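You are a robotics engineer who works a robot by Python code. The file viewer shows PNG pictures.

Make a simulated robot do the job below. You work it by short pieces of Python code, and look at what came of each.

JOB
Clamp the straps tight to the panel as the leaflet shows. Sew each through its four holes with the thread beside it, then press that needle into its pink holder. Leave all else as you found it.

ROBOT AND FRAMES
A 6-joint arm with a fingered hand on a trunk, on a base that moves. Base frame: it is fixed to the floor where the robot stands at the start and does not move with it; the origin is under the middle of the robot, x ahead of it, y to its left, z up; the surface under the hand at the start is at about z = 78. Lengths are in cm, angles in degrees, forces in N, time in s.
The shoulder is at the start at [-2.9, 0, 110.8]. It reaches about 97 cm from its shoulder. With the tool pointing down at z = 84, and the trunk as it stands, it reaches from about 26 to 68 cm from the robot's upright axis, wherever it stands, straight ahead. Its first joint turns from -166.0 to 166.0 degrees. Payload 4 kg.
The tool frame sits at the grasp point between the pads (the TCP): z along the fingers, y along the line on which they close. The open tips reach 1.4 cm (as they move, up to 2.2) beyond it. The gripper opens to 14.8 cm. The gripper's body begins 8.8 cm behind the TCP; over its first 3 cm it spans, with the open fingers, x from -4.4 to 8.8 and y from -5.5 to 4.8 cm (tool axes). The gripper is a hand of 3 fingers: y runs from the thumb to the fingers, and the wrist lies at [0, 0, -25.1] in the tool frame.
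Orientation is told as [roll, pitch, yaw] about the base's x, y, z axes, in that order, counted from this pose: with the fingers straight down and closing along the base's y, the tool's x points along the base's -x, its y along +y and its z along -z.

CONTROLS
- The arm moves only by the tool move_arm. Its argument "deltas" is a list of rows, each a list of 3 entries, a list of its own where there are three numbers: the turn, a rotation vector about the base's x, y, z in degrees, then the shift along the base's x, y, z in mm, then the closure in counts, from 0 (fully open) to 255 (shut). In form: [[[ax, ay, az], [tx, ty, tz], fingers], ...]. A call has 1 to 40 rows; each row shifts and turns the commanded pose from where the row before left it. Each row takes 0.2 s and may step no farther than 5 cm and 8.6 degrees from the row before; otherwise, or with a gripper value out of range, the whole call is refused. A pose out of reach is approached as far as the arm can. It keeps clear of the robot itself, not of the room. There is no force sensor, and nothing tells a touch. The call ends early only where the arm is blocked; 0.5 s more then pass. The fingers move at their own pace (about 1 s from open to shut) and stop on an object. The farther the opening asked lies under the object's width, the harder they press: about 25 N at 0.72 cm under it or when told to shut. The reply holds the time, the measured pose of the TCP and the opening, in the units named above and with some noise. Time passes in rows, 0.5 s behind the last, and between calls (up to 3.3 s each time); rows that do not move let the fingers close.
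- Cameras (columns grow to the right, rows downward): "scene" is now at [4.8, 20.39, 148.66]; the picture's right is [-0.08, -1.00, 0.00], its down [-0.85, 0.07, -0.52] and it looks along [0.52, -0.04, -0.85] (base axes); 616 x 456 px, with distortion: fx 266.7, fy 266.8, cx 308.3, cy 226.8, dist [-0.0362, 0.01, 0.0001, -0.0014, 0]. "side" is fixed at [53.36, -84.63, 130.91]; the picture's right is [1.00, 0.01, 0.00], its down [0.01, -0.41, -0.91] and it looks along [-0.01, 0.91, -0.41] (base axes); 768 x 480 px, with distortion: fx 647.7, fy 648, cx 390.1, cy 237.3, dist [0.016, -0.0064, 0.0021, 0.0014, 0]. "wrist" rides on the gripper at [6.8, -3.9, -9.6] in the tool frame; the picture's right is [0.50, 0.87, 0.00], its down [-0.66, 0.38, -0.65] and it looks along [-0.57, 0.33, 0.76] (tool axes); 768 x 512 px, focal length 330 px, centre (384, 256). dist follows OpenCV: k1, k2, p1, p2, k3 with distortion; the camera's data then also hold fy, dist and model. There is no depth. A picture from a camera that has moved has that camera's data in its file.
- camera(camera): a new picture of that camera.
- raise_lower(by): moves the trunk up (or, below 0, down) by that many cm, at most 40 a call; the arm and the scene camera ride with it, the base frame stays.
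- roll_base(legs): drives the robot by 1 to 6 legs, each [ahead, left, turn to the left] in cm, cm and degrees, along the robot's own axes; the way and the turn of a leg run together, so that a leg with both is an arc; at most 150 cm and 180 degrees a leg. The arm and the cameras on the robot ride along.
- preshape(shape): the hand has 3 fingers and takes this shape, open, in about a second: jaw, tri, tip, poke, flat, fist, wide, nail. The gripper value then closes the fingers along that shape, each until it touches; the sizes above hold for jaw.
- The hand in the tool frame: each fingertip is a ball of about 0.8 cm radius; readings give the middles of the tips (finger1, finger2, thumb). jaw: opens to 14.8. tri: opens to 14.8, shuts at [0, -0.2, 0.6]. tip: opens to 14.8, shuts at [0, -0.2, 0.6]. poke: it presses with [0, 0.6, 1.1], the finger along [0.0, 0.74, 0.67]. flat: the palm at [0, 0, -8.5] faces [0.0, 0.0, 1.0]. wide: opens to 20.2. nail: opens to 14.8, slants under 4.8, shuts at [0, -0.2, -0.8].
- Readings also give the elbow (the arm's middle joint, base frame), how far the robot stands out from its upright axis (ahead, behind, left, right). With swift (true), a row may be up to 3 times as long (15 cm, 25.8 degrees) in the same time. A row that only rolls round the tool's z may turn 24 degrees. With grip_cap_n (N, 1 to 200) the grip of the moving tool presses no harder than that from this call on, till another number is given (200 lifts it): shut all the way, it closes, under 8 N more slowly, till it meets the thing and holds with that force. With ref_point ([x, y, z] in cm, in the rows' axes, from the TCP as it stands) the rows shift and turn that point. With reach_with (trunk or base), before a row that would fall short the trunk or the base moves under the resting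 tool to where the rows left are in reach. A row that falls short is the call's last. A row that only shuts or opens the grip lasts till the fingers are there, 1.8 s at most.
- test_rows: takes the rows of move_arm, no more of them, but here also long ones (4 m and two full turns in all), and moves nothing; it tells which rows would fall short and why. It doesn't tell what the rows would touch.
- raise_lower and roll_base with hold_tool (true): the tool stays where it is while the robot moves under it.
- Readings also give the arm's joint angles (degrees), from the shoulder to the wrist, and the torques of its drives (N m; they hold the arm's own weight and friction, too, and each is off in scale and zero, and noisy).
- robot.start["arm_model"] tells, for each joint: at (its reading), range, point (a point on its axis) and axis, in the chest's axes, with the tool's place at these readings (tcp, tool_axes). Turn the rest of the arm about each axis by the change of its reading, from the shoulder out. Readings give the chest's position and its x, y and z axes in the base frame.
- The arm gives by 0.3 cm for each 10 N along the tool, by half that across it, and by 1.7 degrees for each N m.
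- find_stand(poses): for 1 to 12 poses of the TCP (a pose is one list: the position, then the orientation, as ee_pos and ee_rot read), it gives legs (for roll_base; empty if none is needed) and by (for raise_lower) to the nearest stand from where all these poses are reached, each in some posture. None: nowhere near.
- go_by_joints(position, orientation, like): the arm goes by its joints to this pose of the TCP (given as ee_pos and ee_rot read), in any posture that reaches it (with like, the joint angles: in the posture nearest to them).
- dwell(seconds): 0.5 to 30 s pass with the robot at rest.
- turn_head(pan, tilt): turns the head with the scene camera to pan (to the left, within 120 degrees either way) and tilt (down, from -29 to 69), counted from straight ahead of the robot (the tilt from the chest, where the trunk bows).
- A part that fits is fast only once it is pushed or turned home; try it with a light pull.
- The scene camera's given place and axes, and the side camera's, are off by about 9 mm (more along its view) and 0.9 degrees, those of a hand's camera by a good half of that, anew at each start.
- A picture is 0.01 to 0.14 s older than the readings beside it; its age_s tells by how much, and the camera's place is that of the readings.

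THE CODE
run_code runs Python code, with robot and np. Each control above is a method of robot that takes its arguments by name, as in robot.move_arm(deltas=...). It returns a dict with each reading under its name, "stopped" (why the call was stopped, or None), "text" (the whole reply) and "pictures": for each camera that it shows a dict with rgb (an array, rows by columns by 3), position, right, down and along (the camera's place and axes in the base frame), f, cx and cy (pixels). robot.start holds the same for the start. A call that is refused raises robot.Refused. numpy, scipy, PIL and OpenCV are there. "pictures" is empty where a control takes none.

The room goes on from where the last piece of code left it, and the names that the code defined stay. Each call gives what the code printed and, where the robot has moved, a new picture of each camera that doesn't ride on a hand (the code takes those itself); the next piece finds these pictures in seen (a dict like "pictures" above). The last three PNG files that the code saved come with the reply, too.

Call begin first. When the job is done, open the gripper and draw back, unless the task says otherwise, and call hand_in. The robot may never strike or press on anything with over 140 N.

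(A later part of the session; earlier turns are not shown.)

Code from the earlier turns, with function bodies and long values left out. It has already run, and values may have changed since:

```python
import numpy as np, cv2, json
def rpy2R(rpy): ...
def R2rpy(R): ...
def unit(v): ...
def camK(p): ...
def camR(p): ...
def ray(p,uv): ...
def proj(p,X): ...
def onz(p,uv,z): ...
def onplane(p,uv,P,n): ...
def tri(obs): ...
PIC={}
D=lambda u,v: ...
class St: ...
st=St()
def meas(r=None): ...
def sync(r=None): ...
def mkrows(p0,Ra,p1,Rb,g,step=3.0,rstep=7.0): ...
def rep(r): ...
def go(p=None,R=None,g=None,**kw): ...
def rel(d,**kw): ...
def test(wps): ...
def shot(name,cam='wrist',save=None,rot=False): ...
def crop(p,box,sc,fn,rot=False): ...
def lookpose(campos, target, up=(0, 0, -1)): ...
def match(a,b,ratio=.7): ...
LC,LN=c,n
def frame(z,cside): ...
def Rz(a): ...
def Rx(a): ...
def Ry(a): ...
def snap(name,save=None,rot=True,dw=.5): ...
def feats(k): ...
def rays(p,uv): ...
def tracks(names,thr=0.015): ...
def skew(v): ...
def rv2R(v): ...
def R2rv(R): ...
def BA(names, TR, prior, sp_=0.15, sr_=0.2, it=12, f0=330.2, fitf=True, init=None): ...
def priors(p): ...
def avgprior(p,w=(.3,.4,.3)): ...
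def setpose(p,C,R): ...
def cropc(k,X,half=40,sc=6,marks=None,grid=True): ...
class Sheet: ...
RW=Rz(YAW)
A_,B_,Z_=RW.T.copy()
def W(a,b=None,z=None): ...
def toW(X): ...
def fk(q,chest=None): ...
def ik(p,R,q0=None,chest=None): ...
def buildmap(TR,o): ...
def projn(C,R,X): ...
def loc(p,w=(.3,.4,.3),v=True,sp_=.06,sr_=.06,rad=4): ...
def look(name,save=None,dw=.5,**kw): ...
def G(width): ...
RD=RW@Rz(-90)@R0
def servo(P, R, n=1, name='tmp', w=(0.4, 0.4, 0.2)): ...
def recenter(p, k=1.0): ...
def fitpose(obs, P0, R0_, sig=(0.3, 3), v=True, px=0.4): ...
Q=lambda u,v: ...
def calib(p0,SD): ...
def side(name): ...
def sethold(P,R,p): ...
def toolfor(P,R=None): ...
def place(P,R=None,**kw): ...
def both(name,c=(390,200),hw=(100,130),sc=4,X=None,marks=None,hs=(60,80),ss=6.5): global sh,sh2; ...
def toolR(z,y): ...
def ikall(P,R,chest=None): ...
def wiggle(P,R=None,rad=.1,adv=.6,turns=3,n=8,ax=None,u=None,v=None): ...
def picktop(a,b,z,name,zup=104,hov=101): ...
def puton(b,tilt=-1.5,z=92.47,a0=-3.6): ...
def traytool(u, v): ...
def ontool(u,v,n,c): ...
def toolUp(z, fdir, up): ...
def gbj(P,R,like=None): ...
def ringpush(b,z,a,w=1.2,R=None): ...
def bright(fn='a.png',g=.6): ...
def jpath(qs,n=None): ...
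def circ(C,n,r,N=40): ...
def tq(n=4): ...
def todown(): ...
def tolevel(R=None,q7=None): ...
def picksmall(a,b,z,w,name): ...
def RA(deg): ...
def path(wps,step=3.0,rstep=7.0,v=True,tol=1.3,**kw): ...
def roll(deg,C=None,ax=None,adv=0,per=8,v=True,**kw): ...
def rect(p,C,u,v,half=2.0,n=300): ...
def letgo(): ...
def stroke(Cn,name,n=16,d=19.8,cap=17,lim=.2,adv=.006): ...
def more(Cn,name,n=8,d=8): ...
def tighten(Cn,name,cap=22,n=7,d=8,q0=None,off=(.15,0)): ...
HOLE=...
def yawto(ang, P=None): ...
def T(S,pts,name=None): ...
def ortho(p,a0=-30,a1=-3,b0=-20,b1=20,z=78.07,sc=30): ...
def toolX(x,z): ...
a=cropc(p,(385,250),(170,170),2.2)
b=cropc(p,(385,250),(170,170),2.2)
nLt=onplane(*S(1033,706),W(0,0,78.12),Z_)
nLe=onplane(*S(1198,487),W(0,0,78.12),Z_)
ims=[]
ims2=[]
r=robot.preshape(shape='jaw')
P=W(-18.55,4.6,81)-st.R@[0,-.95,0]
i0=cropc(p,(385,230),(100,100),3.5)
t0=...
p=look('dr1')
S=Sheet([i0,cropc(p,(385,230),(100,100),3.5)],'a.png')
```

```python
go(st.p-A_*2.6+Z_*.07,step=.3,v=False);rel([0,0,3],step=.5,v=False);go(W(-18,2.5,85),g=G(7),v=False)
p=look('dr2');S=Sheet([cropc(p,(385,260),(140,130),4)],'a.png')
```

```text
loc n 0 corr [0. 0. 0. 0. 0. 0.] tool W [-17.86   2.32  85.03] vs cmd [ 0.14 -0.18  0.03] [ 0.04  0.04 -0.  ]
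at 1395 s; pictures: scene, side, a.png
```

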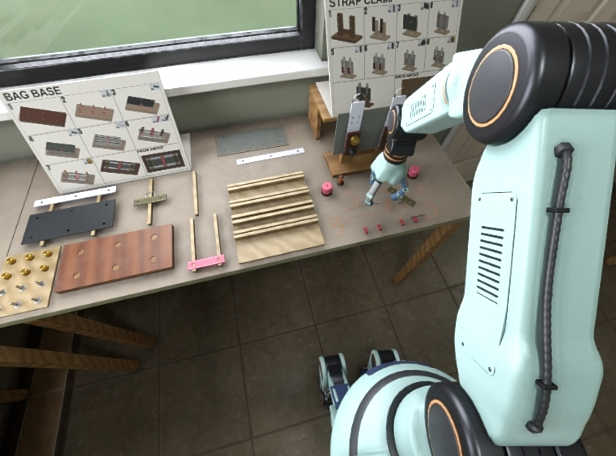

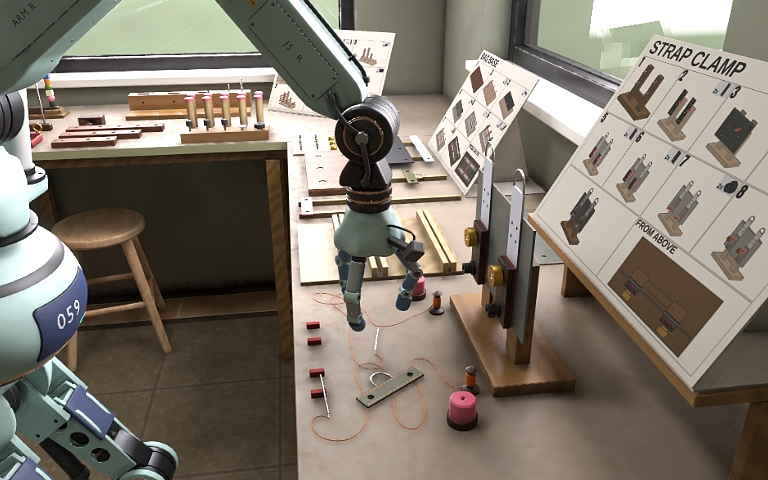

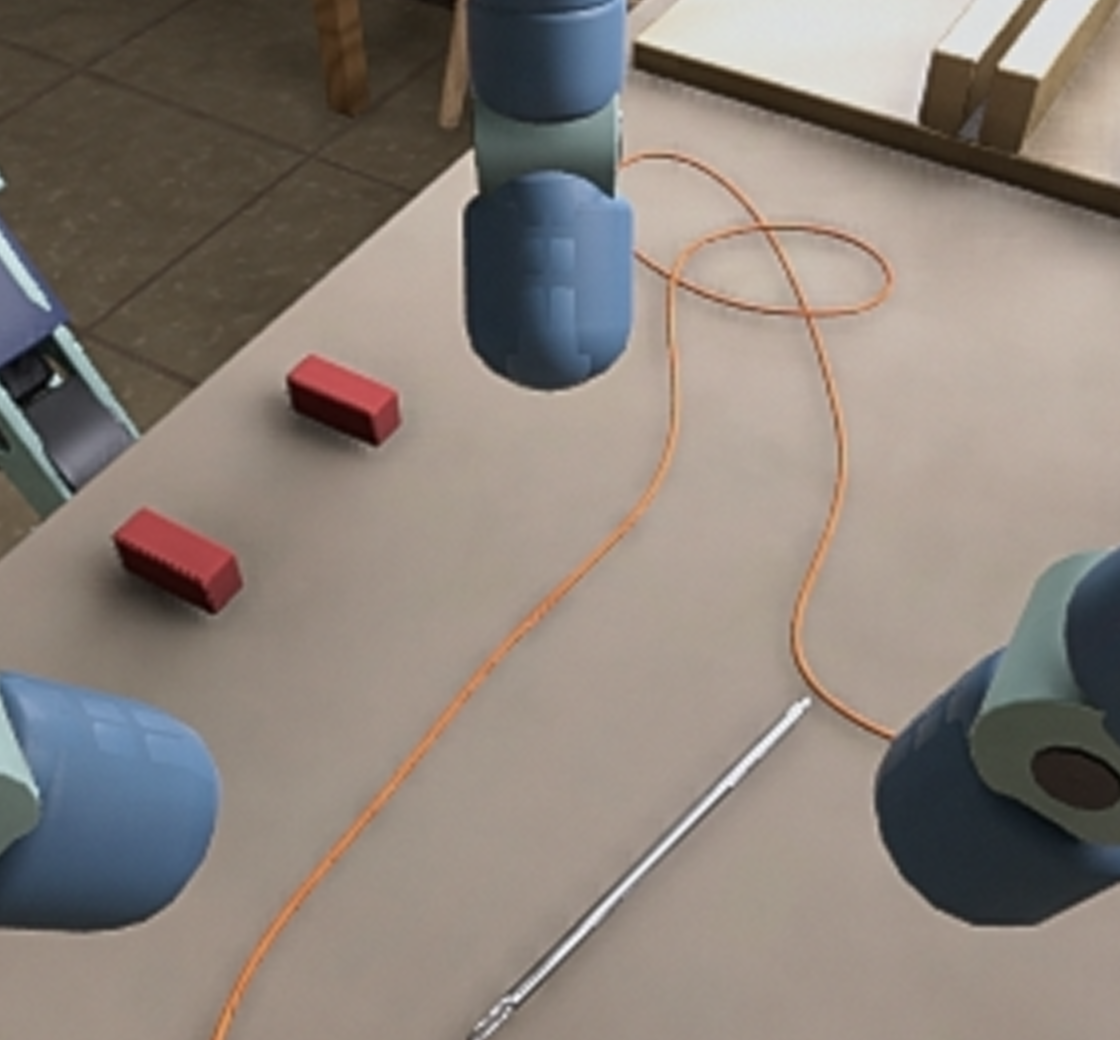

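```python
print(toW(onplane(*S(810,699),W(0,0,78.12),Z_)),toW(onplane(*S(512,1000),W(0,0,78.12),Z_)))
go(W(-16.5,1.5,85),v=False)
p=look('dr3');robot.dwell(seconds=5);p2=look('dr4');C=W(-16.5,3.5,78.1)
S=Sheet([cropc(p,C,(90,90),4),cropc(p2,C,(90,90),4)],'a.png')
```

```text
[-16.1    7.01  78.12] [-17.5    0.76  78.12]
loc n 1 corr [ 0.01 -0.02 -0.04 -0.03  0.   -0.  ] tool W [-16.41   1.27  84.97] vs cmd [ 0.09 -0.23 -0.03] [0.01 0.04 0.02]
loc n 0 corr [0. 0. 0. 0. 0. 0.] tool W [-16.41   1.3   85.02] vs cmd [ 0.09 -0.2   0.02] [0.04 0.03 0.02]
at 1406 s; pictures: scene, side, a.png
```

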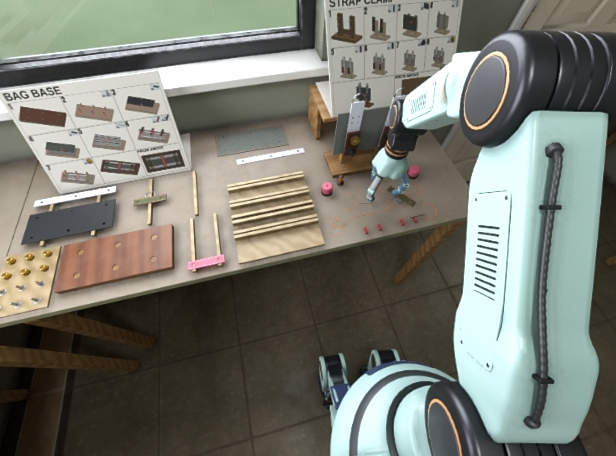

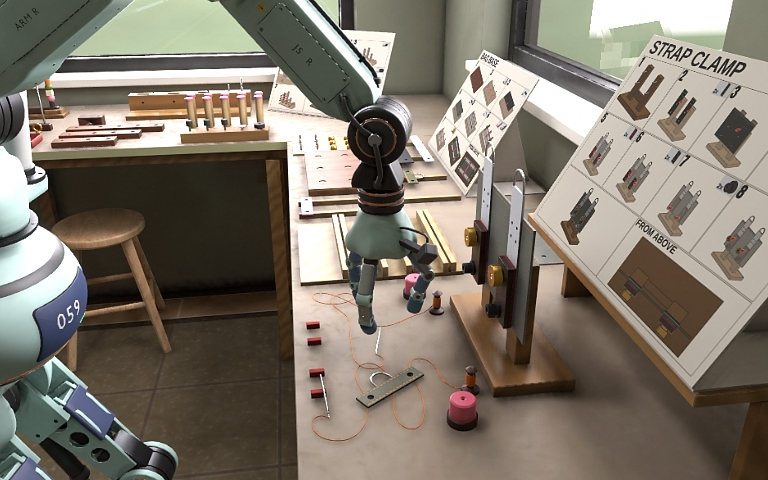

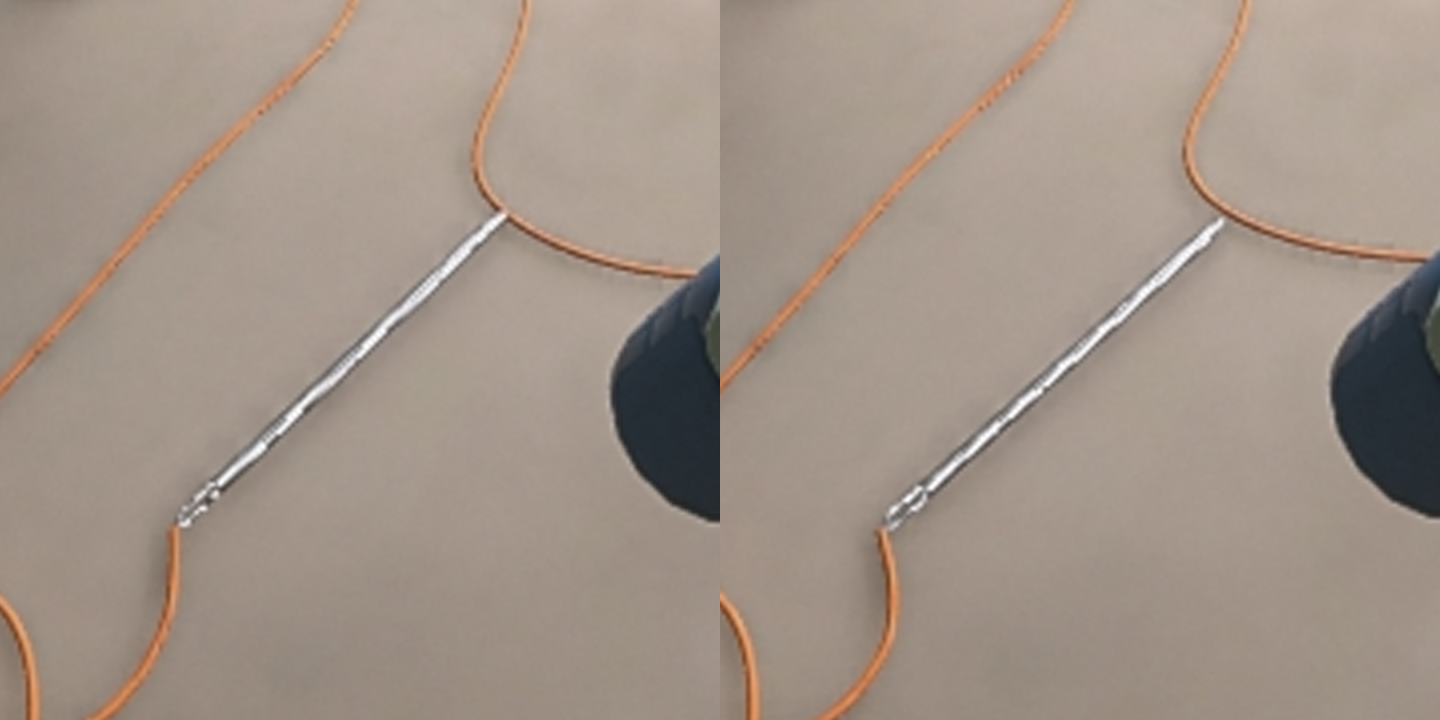

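```python
nLt=onplane(*S(1224,218),W(0,0,78.12),Z_);nLe=onplane(*S(884,530),W(0,0,78.12),Z_);print(toW(nLt),toW(nLe),np.linalg.norm(nLt-nLe))
dn=unit(nLe-nLt);Cg=nLe-dn*2.2+A_*.1
go(W(-17,2,89),v=False)
r=robot.preshape(shape='nail');st.last=r;st.g=0
roll(-6,ax=Z_,v=False);print(st.last['joint angles'],np.degrees(np.arccos(np.dot(st.R[:,0],dn))))
go(g=G(1.7),v=False,grip_cap_n=4)
Pg=Cg-st.R@[0,-.36,0];Pg[2]=80
go(Pg,v=False);p=look('ng0');recenter(p,1);i0=cropc(p,(385,200),(100,100),3.5,marks=[nLt,nLe])
for z in np.arange(78.6,77.6,-.1):
    Pg[2]=z;go(Pg,v=False);t=tq(1);print(round(z,2),st.last['ee_pos'][2],np.round(t,2),st.last['fingertips'])
    if z<78.45 and t[1]>t0[1]+1.3: break
    if z>78.45:t0=t
p=look('ng1');S=Sheet([i0,cropc(p,(385,200),(100,100),3.5,marks=[nLt,nLe])],'a.png')
```

```text
[-15.79   6.91  78.12] [-17.45  -0.13  78.12] 7.23603675877734
[5.9, 34.7, 0.0, 91.2, 1.5, 45.7, 168.4] 8.377974190720035
loc n 0 corr [0. 0. 0. 0. 0. 0.] tool W [-17.14   1.94  80.07] vs cmd [ 0.06 -0.1   0.07] [ 0.06  0.03 -0.07]
78.6 78.47 [  0.4  -17.79   0.43  -7.03  -0.26  -0.07  -0.17] [[1.39, 0.77, -0.76], [-1.33, 0.82, -0.83], [0.0, -1.65, -0.83]]
78.5 78.37 [  0.29 -17.92   0.62  -7.    -0.29  -0.1   -0.12] [[1.39, 0.77, -0.76], [-1.33, 0.82, -0.83], [0.0, -1.65, -0.83]]
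78.4 78.16 [  0.39 -17.77   0.51  -6.86  -0.26  -0.05  -0.11] [[1.39, 0.77, -0.76], [-1.33, 0.82, -0.83], [0.0, -1.65, -0.83]]
78.3 78.17 [  0.11 -17.74   0.55  -7.    -0.26  -0.09  -0.17] [[1.39, 0.77, -0.76], [-1.33, 0.82, -0.83], [0.0, -1.65, -0.83]]
78.2 78.07 [  0.25 -18.22   0.48  -6.68  -0.28  -0.08  -0.1 ] [[1.39, 0.77, -0.76], [-1.33, 0.82, -0.83], [0.0, -1.65, -0.83]]
78.1 77.9 [  0.51 -17.38   0.54  -7.22  -0.22   0.01  -0.17] [[1.39, 0.77, -0.76], [-1.33, 0.82, -0.83], [0.0, -1.7, -0.95]]
78.0 77.89 [  0.31 -17.08   0.16  -5.41  -0.28  -0.11  -0.06] [[1.39, 0.77, -0.76], [-1.33, 0.82, -0.83], [0.03, -1.66, -0.85]]
77.9 77.87 [  0.36 -16.07   0.59  -5.11  -0.25  -0.15  -0.16] [[1.39, 0.77, -0.76], [-1.33, 0.82, -0.83], [0.06, -1.56, -0.82]]
loc n 0 corr [0. 0. 0. 0. 0. 0.] tool W [-17.15   2.02  77.92] vs cmd [ 0.05 -0.02  0.02] [-0.02 -0.03 -0.02]
at 1428 s; pictures: scene, side, a.png
```

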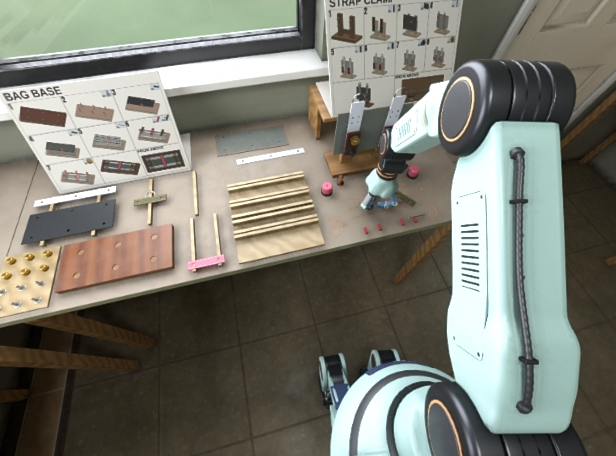

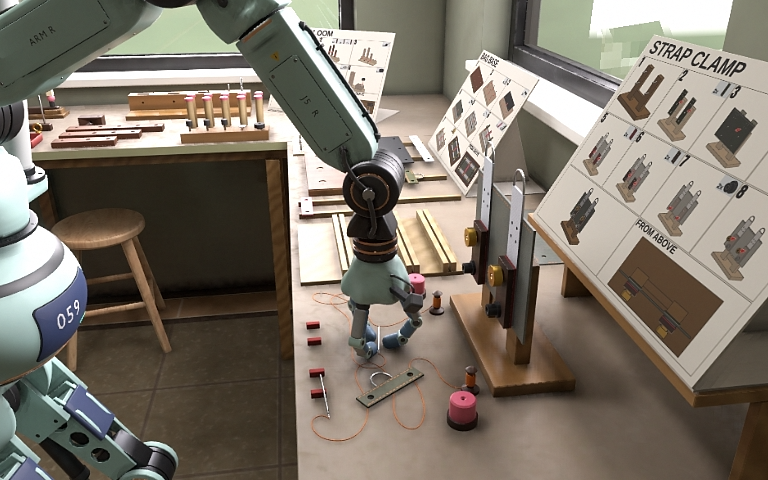

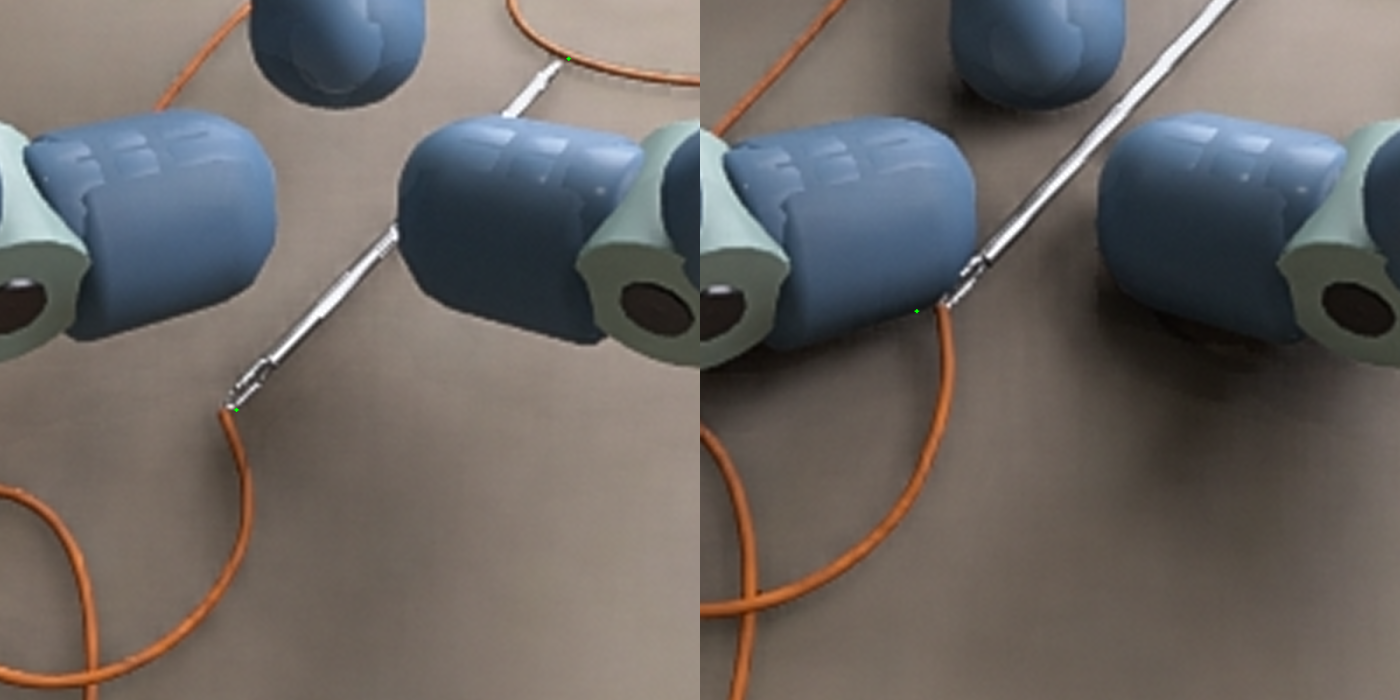

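```python
ims=[]
for w_ in (1.25,.85,.45):
    go(g=G(w_),v=False,grip_cap_n=3);p=snap('ng%.2f'%w_);print(w_,st.g,st.last['grip_width'],st.last['fingertips'])
    ims.append(cropc(p,(385,190),(90,90),3.2))
    if st.last['grip_width']>w_+.25 or st.last['grip_width']<w_-.25:break
S=Sheet(ims,'a.png')
```

```text
1.25 233 1.28 [[0.99, 0.63, -1.08], [-1.03, 0.51, -1.03], [0.0, -1.33, -0.98]]
0.85 240 0.95 [[1.04, 0.59, -0.99], [-0.95, 0.55, -0.88], [-0.06, -1.05, -0.83]]
0.45 247 0.54 [[0.84, 0.46, -0.93], [-0.71, 0.34, -0.86], [0.06, -0.97, -0.88]]
at 1436 s; pictures: scene, side, a.png
```

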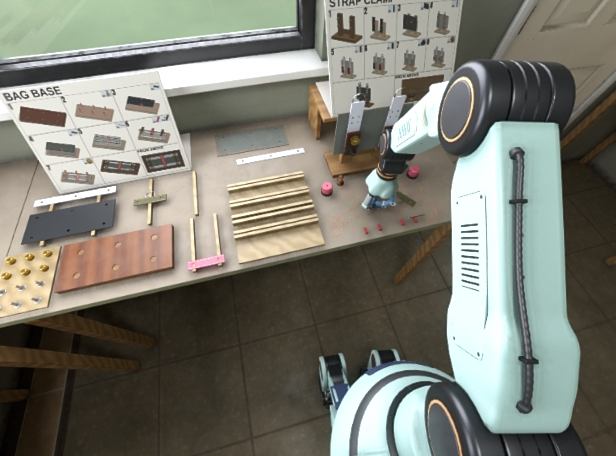

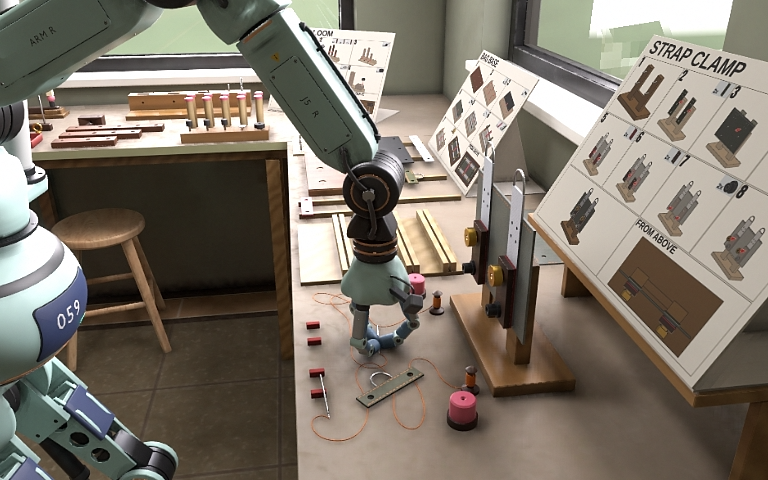

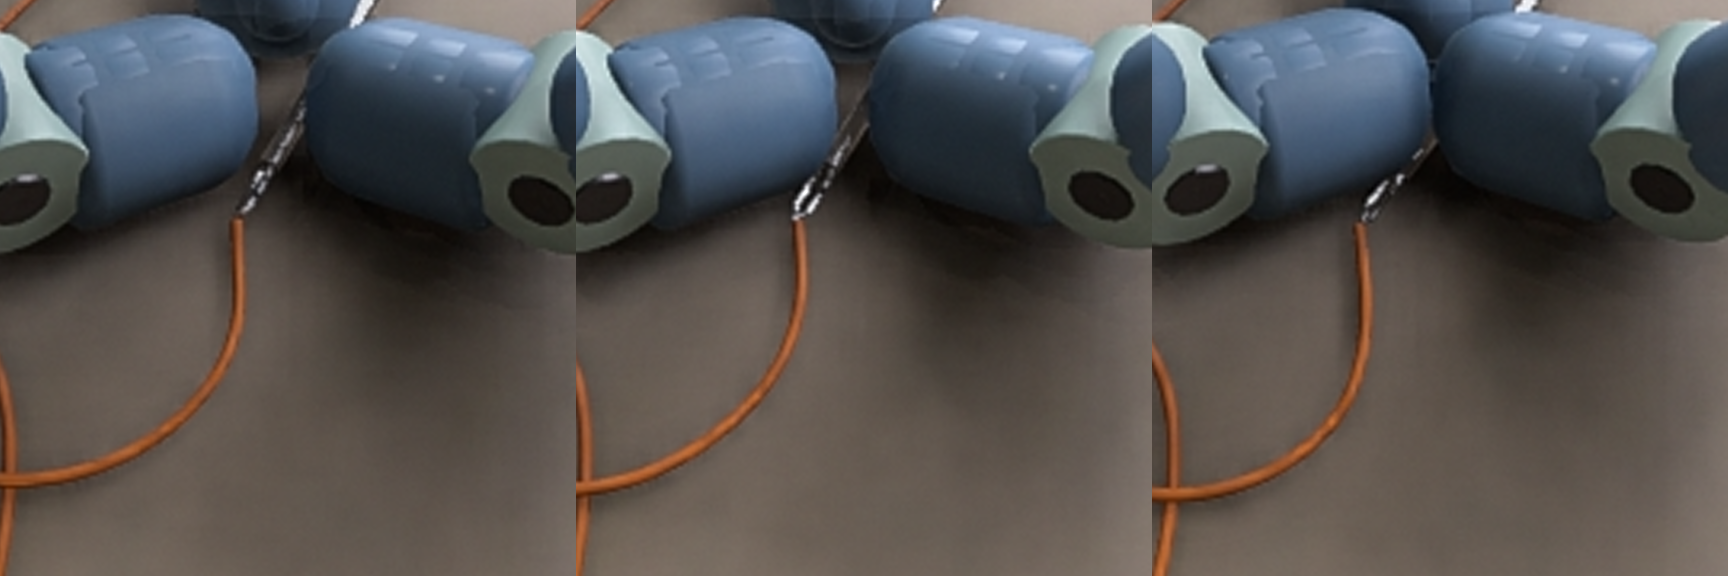

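```python
ims=[]
go(g=255,v=False,grip_cap_n=4);p=snap('ngs');print(st.last['grip_width'],st.last['fingertips']);ims.append(cropc(p,(385,190),(110,130),2.6))
rel([0,0,.8],step=.8,v=False);p=snap('ngl');print(st.last['grip_width'],st.last['fingertips']);ims.append(cropc(p,(385,190),(110,130),2.6))
rel([0,0,.8],step=.8,v=False);p=snap('ngl2');print(st.last['grip_width'],st.last['fingertips']);ims.append(cropc(p,(385,190),(110,130),2.6))
S=Sheet(ims,'a.png')
```

```text
0.41 [[0.72, 0.52, -0.97], [-0.71, 0.34, -0.86], [-0.1, -0.94, -0.95]]
0.4 [[0.78, 0.44, -0.91], [-0.71, 0.34, -0.86], [-0.1, -0.94, -0.95]]
0.4 [[0.78, 0.44, -0.91], [-0.71, 0.34, -0.86], [-0.1, -0.94, -0.95]]
at 1440 s; pictures: scene, side, a.png
```

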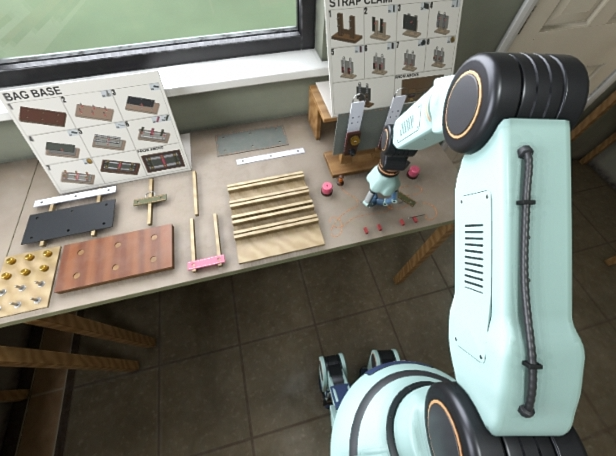

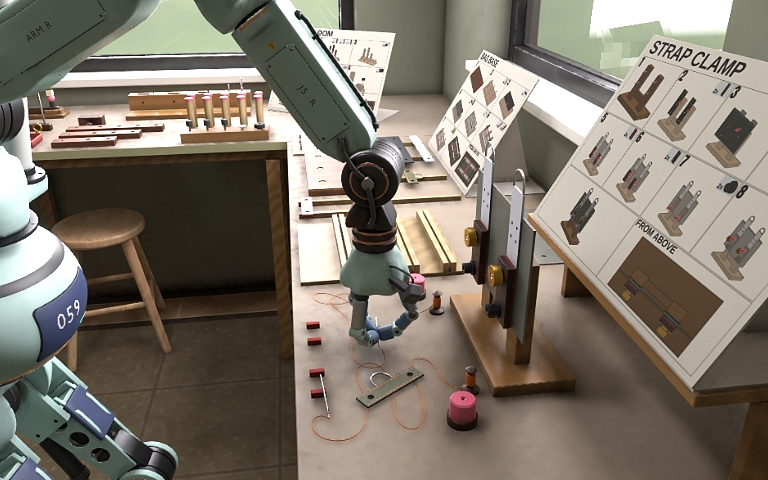

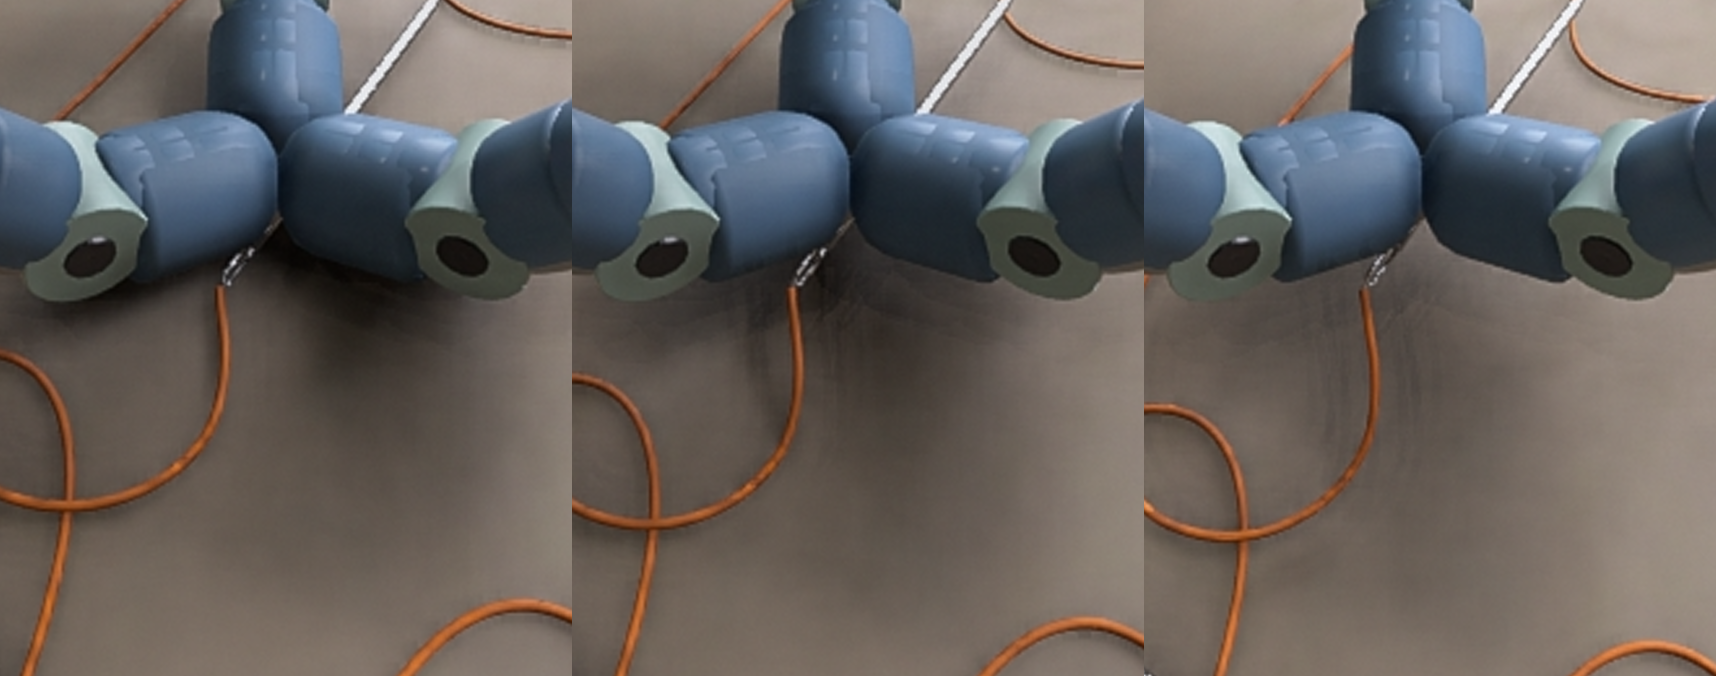

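```python
rel([0,0,2.5],step=.8,v=False)
p=look('nh0');robot.dwell(seconds=15);p2=look('nh1');print(st.last['grip_width'],st.last['fingertips'])
go(W(-17,0,86),v=False);roll(80,ax=Z_,v=False);p3=look('nh2');d=side('nh2s')
S=Sheet([cropc(q,(370,230),(110,110),3.2) for q in (p,p2,p3)]+[cropc(d,st.p,(44,44),8)],'a.png',cols=2)
```

```text
loc n 0 corr [0. 0. 0. 0. 0. 0.] tool W [-17.15   2.04  81.9 ] vs cmd [ 0.06 -0.   -0.1 ] [ 0.02  0.01 -0.02]
loc n 0 corr [0. 0. 0. 0. 0. 0.] tool W [-17.15   2.04  81.9 ] vs cmd [ 0.06 -0.   -0.1 ] [ 0.02  0.01 -0.02]
0.4 [[0.78, 0.44, -0.91], [-0.71, 0.34, -0.86], [-0.1, -0.94, -0.95]]
loc n 0 corr [0. 0. 0. 0. 0. 0.] tool W [-16.93  -0.09  85.84] vs cmd [ 0.07 -0.09 -0.16] [-0.14 -0.06 -0.25]
at 1461 s; pictures: scene, side, a.png
```

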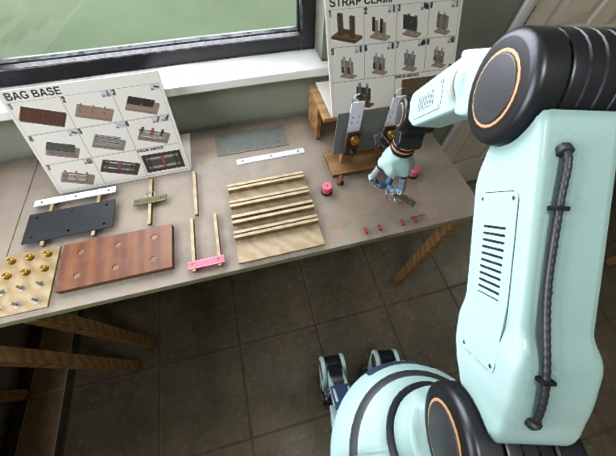

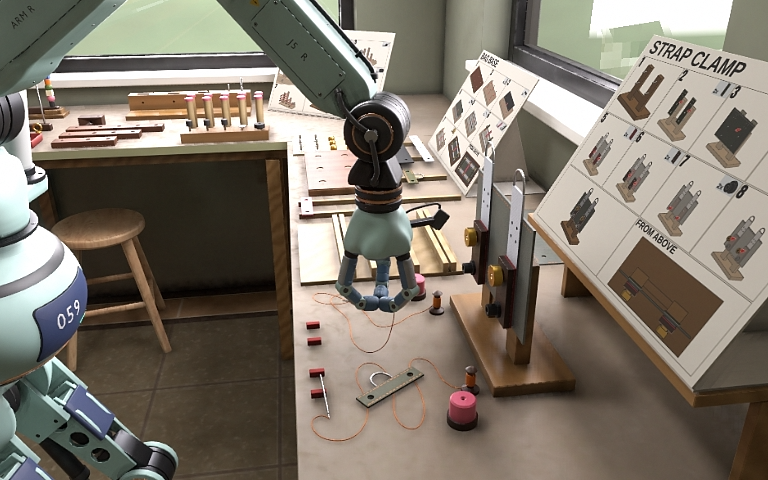

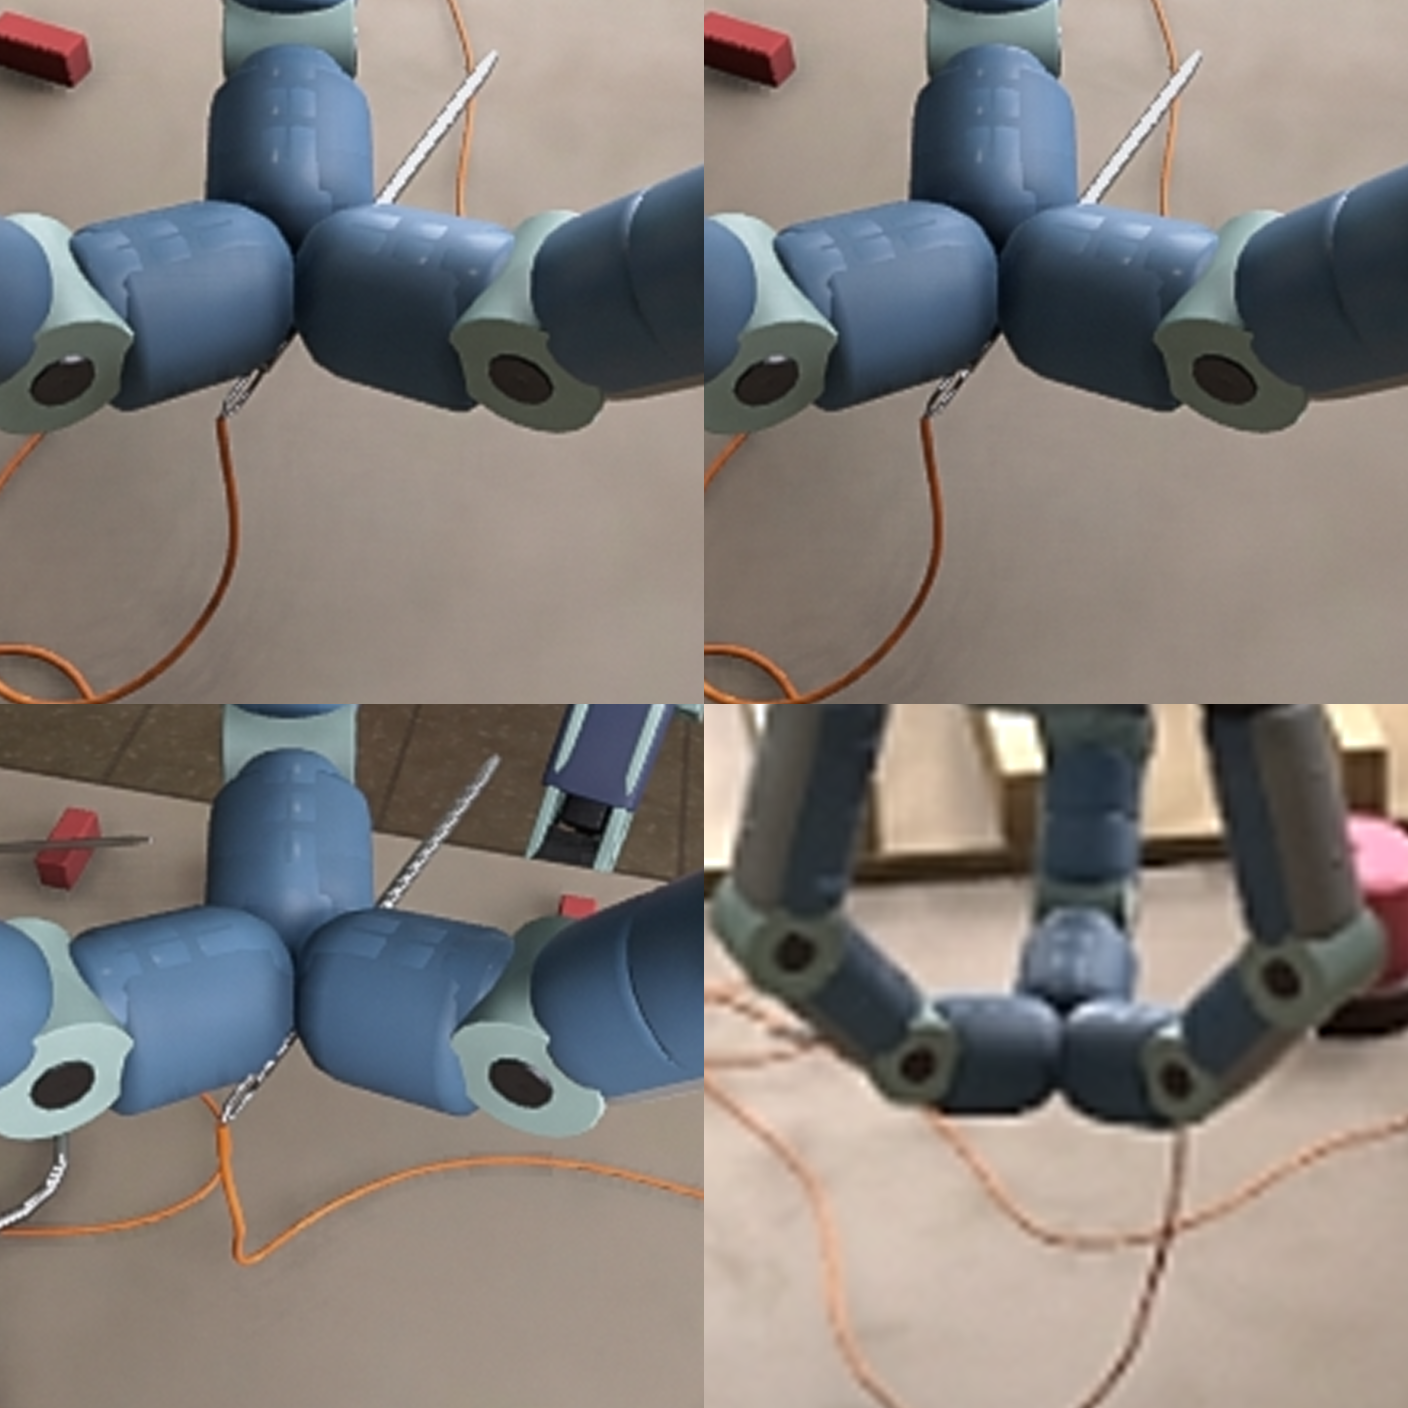

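```python
ut=S(498,51)[1];ue=S(222,417)[1]
for z in (-.4,-.25,-.1):
    a=ontool(*ut,[0,0,1],z);b=ontool(*ue,[0,0,1],z);print(z,np.round(a,2),np.round(b,2),np.linalg.norm(a-b))
# finger joints from the wrist picture: axle caps lie 0.8 off each finger's plane
p=PIC['nh0'];S3=Sheet([cropc(p,(384,230),(260,200),2.5)],'b.png')
```

```text
-0.4 [-5.1  -0.46 -0.4 ] [ 2.1  -0.38 -0.4 ] 7.2067147211619185
-0.25 [-5.29 -0.4  -0.25] [ 2.03 -0.32 -0.25] 7.32068714777964
-0.1 [-5.49 -0.34 -0.1 ] [ 1.95 -0.26 -0.1 ] 7.434659574397358
at 1461 s; pictures: b.png
```

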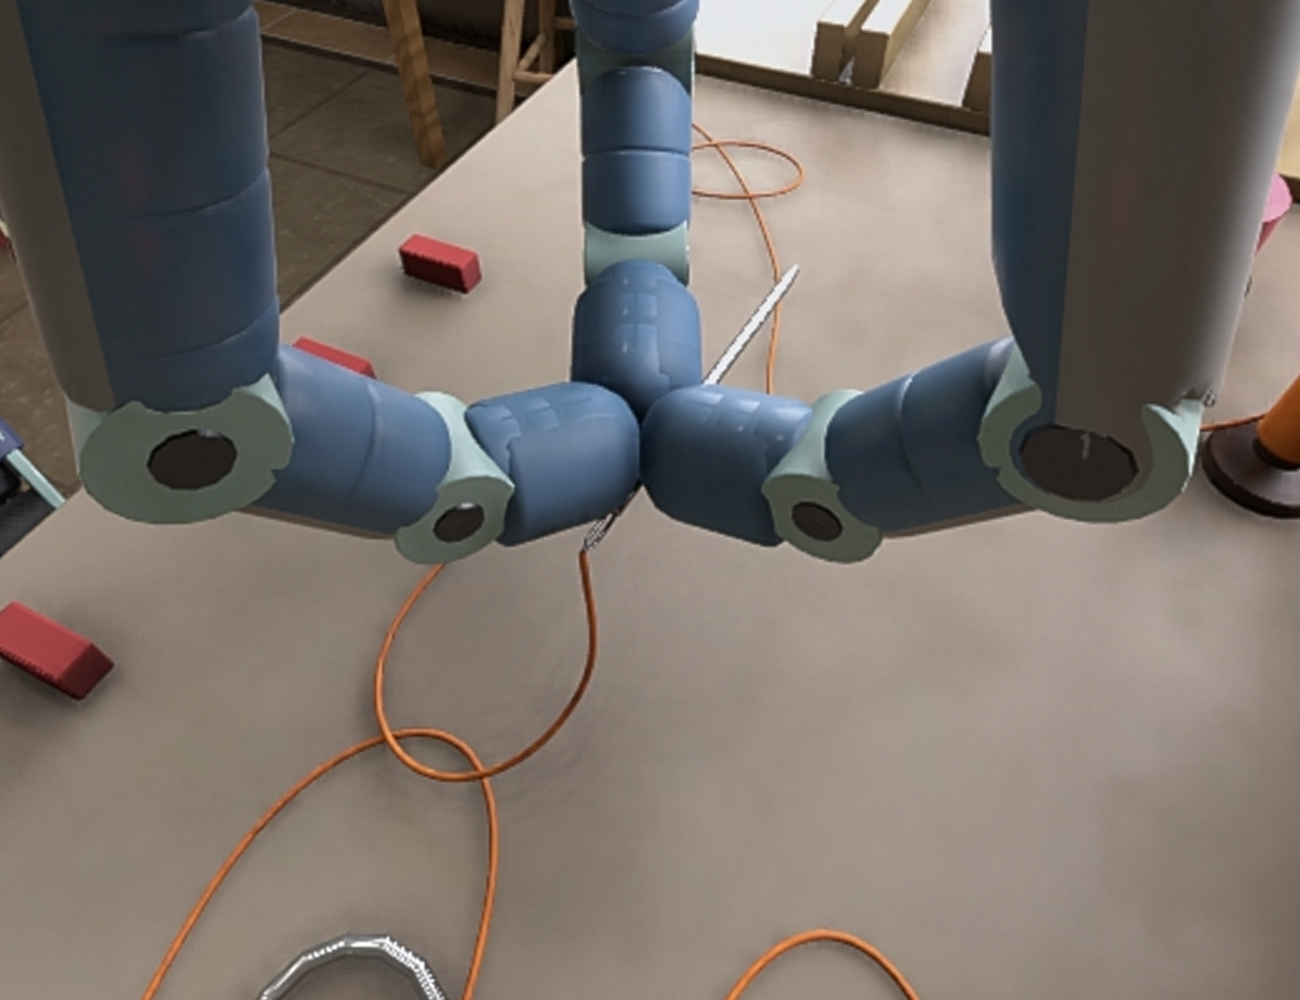

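```python
for nm,q,h in (('thDIP',(817,521),.75),('thPIP',(1079,462),.9)):
    print(nm,np.round(ontool(*S3(*q)[1],[1,0,0],h),2))
n1=np.array([np.sin(np.radians(30)),-np.cos(np.radians(30)),0])
for nm,q,h in (('f1DIP',(458,522),.75),('f1PIP',(192,460),.9)):
    X=ontool(*S3(*q)[1],n1,h);X=X-n1*h;print(nm,np.round(X,2),np.hypot(*X[:2]))
S4=Sheet([cropc(PIC['gl2'],(384,230),(260,200),2.5)],'b.png');print(PIC['gl2']['tips'])
```

```text
thDIP [ 0.75 -3.06 -1.33]
thPIP [ 0.9  -5.25 -4.01]
f1DIP [ 2.61  1.51 -1.3 ] 3.0175702966904354
f1PIP [ 4.46  2.57 -4.03] 5.1484895355972915
[[1.15, 0.73, 0.48], [-0.96, 0.57, 0.63], [-0.05, -1.31, 0.63]]
at 1461 s; pictures: b.png
```

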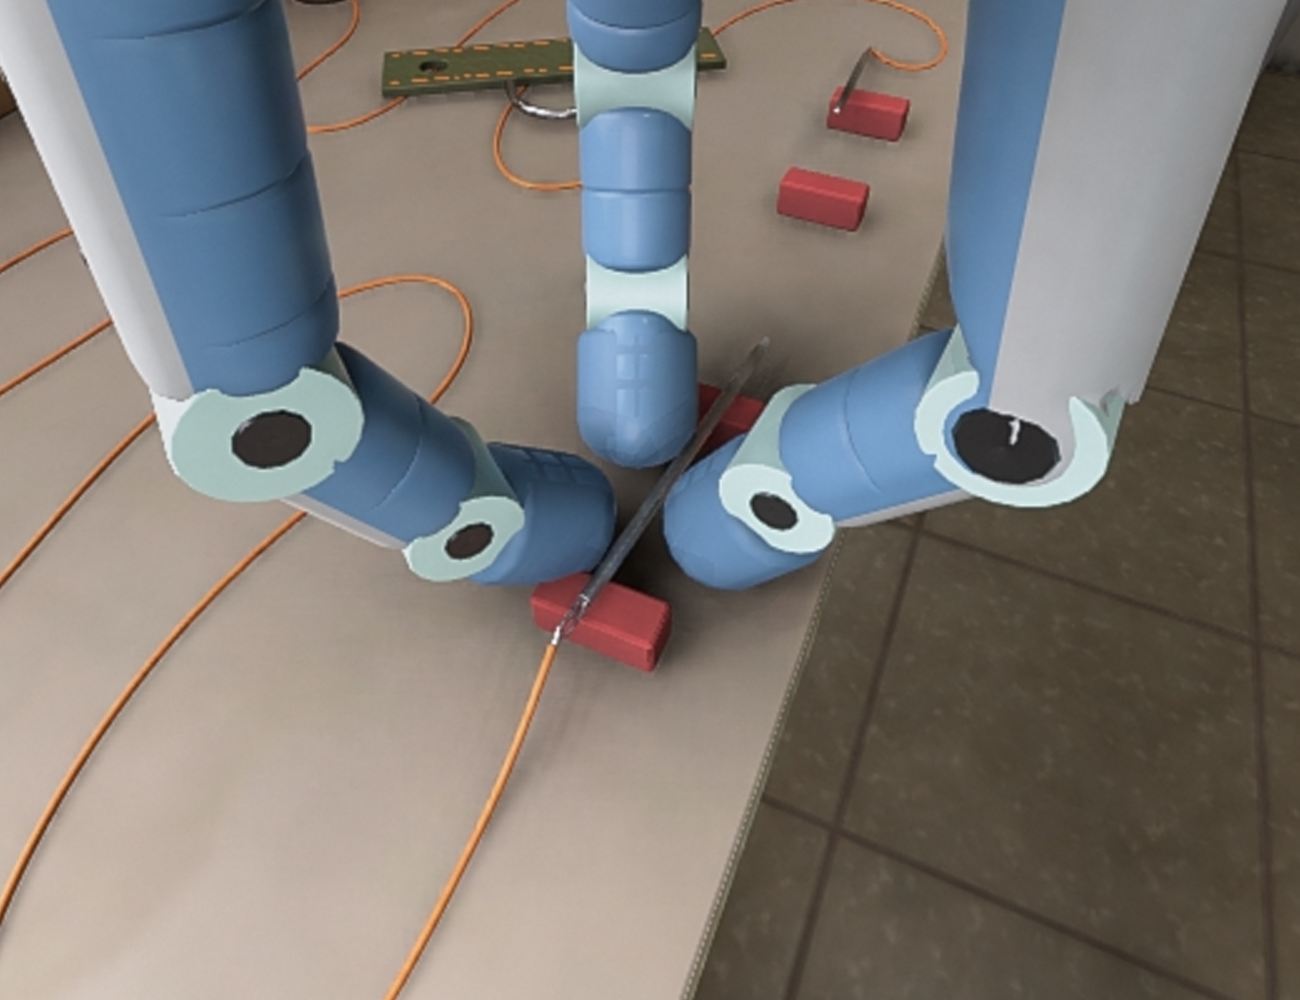

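```python
for nm,q,h in (('thDIP',(775,510),.75),('thPIP',(1006,445),.9)):
    print(nm,np.round(ontool(*S4(*q)[1],[1,0,0],h),2))
def handpts(shape,w):
    r=.8+w/2*.96
    if shape=='nail': ch=[(r,-.86),(r+2.12,-1.32),(r+4.3-.12*w,-4.02),(3.7,-9.6)]
    else: ch=[(r,.58),(r+1.05+.08*w,-1.25),(r+3.2,-3.85),(3.7,-9.6)]
    pts=[]
    for ang in (30,150,-90):
        c,s=np.cos(np.radians(ang)),np.sin(np.radians(ang))
        for (r0,z0),(r1,z1),rad in zip(ch[:-1],ch[1:],(.8,.8,.92)):
            for t in np.linspace(0,1,7): rr=r0+(r1-r0)*t;pts.append((rr*c,rr*s,z0+(z1-z0)*t,rad))
    for z in (-10,-12):
        for ang in range(0,360,30): pts.append((3.6*np.cos(np.radians(ang)),3.6*np.sin(np.radians(ang)),z,1.3))
    pts+=[(0,0,-14,4),(0,0,-18,3.5),(0,0,-25.1,6),(7.3,-4.3,-10.8,2.0),(6,-3.5,-13.5,1.2)]
    return np.array(pts)
BOX=[(-.52,-.2,-11.5,11.5,84,101),(-3.75,6,-11.9,11.9,78,79.55),(6.3,30,-27,14,92.5,94),(-30,40,-60,100,70,78)]
for s in (-1,1):
    bc=6.15 if s>0 else -5.97
    BOX+=[(-.83,-.5,bc-1.9,bc+1.9,85,104),(-.85,-.45,bc-1.7,bc+1.7,104,106.9),(-.2,.1,bc-2.3,bc+2.3,85,100.4),(-1.9,-.8,s*6-2,s*6+2,85.65,94.35),(-3.4,-1.9,s*6-1.4,s*6+1.4,91.1,93.9),(-3.5,-1.9,s*6-1.3,s*6+1.3,86.2,88.8),(.1,2.3,s*6-2,s*6+2,79,94.45),(-10.8,-7.3,s*15.4-1.8,s*15.4+1.8,78,81.6),(-7.6,-5.2,s*10-1.2,s*10+1.2,78,81.6)]
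BOX=np.array(BOX);O0=W(0,0,0);LCw=toW(LC);LNw=RW.T@LN
def clear(P,R,hp,full=False):
    X=((hp[:,:3]@R.T+P)-O0)@RW
    d=np.linalg.norm(np.maximum(np.maximum(BOX[None,:,0::2]-X[:,None],X[:,None]-BOX[None,:,1::2]),0),axis=2)-hp[:,3:4]
    dl=(X-LCw)@LNw-hp[:,3];dl[(X[:,1]>14+hp[:,3])|(X[:,1]<-28-hp[:,3])|(X[:,2]>128+hp[:,3])|(X[:,2]<94-hp[:,3])]=99
    if full: i,j=np.unravel_index(d.argmin(),d.shape);return d.min(),hp[i],BOX[j],dl.min()
    return min(d.min(),dl.min())
def npose(side_,hole,sgn,lean,lat,c,NGt,yaw=0):
    """side_: -1 front, +1 back; sgn: +1 tool x points away from the panel; c: distance of the grip from the near face"""
    out=side_*A_;up=np.cos(np.radians(lat))*Z_+np.sin(np.radians(lat))*B_;sd=np.cross(up,out)
    l=np.radians(lean);n=unit(out*np.cos(l)-up*np.sin(l)+sd*np.tan(np.radians(yaw)));u=unit(up*np.cos(l)+out*np.sin(l))
    R=toolX(sgn*n,-u);Hc=W(-.36,*hole)
    return Hc+n*(c+.46)-R@NGt,R
NGN=np.array([0,-.35,-.42]);NGJ=np.array([0,-.3,.62])
for shape,w_,NGt in (('nail',.4,NGN),('jaw',.7,NGJ)):
    hp=handpts(shape,w_)
    for side_ in (-1,1):
        for hn in ('lo','uo','li','ui'):
            row=[]
            for sgn in (1,-1):
                best=None
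                for lat in range(-60,61,10):
                    for c in np.arange(1.5,6,.1):
                        if clear(*npose(side_,HOLE['L'][hn],sgn,10,lat,c,NGt),hp)>.1: break
                    if best is None or c<best[0]-.01 or (abs(c-best[0])<.01 and abs(lat)<abs(best[1])):best=(round(c,1),lat)
                row.append(best)
            print(shape,side_,hn,row)
```

```text
thDIP [ 0.75 -2.51 -1.18]
thPIP [ 0.9  -4.63 -3.89]
nail -1 lo [(np.float64(4.6), -10), (np.float64(4.7), -50)]
nail -1 uo [(np.float64(3.6), -10), (np.float64(4.6), -20)]
nail -1 li [(np.float64(4.7), 10), (np.float64(4.6), 10)]
nail -1 ui [(np.float64(4.6), 20), (np.float64(3.8), 0)]
nail 1 lo [(np.float64(4.4), 60), (np.float64(4.4), -20)]
nail 1 uo [(np.float64(4.1), -10), (np.float64(3.6), -10)]
nail 1 li [(np.float64(5.9), 0), (np.float64(4.4), -20)]
nail 1 ui [(np.float64(3.6), 10), (np.float64(4.1), 10)]
jaw -1 lo [(np.float64(3.3), 0), (np.float64(3.4), 60)]
jaw -1 uo [(np.float64(2.6), 0), (np.float64(3.0), 60)]
jaw -1 li [(np.float64(3.4), -60), (np.float64(3.3), 0)]
jaw -1 ui [(np.float64(3.1), -60), (np.float64(2.6), -10)]
jaw 1 lo [(np.float64(3.1), 50), (np.float64(3.2), -10)]
jaw 1 uo [(np.float64(2.3), 60), (np.float64(2.5), 0)]
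jaw 1 li [(np.float64(3.2), 10), (np.float64(3.5), 0)]
jaw 1 ui [(np.float64(2.5), 0), (np.float64(2.8), 20)]
at 1461 s; pictures: none, as the robot has not moved
```

```python
RF=toolX(-A_,-Z_)
print(np.degrees(R2rv(RF@RD.T)),st.last['joint angles'])
go(W(-19,3,86),v=False);yawto(90);print(st.last['joint angles'],np.round(RW.T@st.R,2))
P=W(-22.3,4.48,80);go(P,v=False);p=look('sl0');recenter(p,1)
go(W(-22.5,4.48,78.2),step=.5,v=False);p=look('sl1');ims=[cropc(p,(370,230),(110,110),2.5)];t0=tq(2)
for a in (-22.9,-23.2,-23.5):
    go(W(a,4.48,78.2),step=.1,v=False);t=tq(1);p=look('sl2',v=False);ims.append(cropc(p,(370,230),(110,110),2.5));print(a,np.round(toW(p['TP']),2),np.round(t-t0,2),st.last['grip_width'],st.last['fingertips'])
S=Sheet(ims,'a.png',cols=2)
```

```text
[ 0.  0. 90.] [7.5, 38.5, 0.0, 90.1, 1.4, 43.0, 87.1]
[5.2, 35.2, 0.0, 97.0, 1.4, 39.3, -105.9] [[-1.  0. -0.]
 [-0.  1. -0.]
 [-0.  0. -1.]]
loc n 0 corr [0. 0. 0. 0. 0. 0.] tool W [-22.26   4.46  79.92] vs cmd [ 0.04 -0.02 -0.08] [ 0.05 -0.1  -0.03]
loc n 0 corr [0. 0. 0. 0. 0. 0.] tool W [-22.54   4.49  78.28] vs cmd [-0.04  0.01  0.08] [-0.02 -0.02 -0.  ]
-22.9 [-22.89   4.35  78.16] [-0.05 -0.01 -0.06  0.2   0.01  0.08  0.05] 0.4 [[0.73, 0.49, -0.9], [-0.71, 0.34, -0.86], [-0.1, -0.94, -0.95]]
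-23.2 [-23.13   4.43  78.17] [ 0.12  0.74  0.21  2.71 -0.03  0.87  0.01] 0.36 [[0.73, 0.49, -0.9], [-0.71, 0.34, -0.86], [-0.1, -0.94, -0.95]]
-23.5 [-23.42   4.47  78.1 ] [ 0.25  0.77  0.22  2.24 -0.04  0.76  0.04] 0.36 [[0.73, 0.49, -0.9], [-0.71, 0.34, -0.86], [-0.1, -0.94, -0.95]]
at 1477 s; pictures: scene, side, a.png
```

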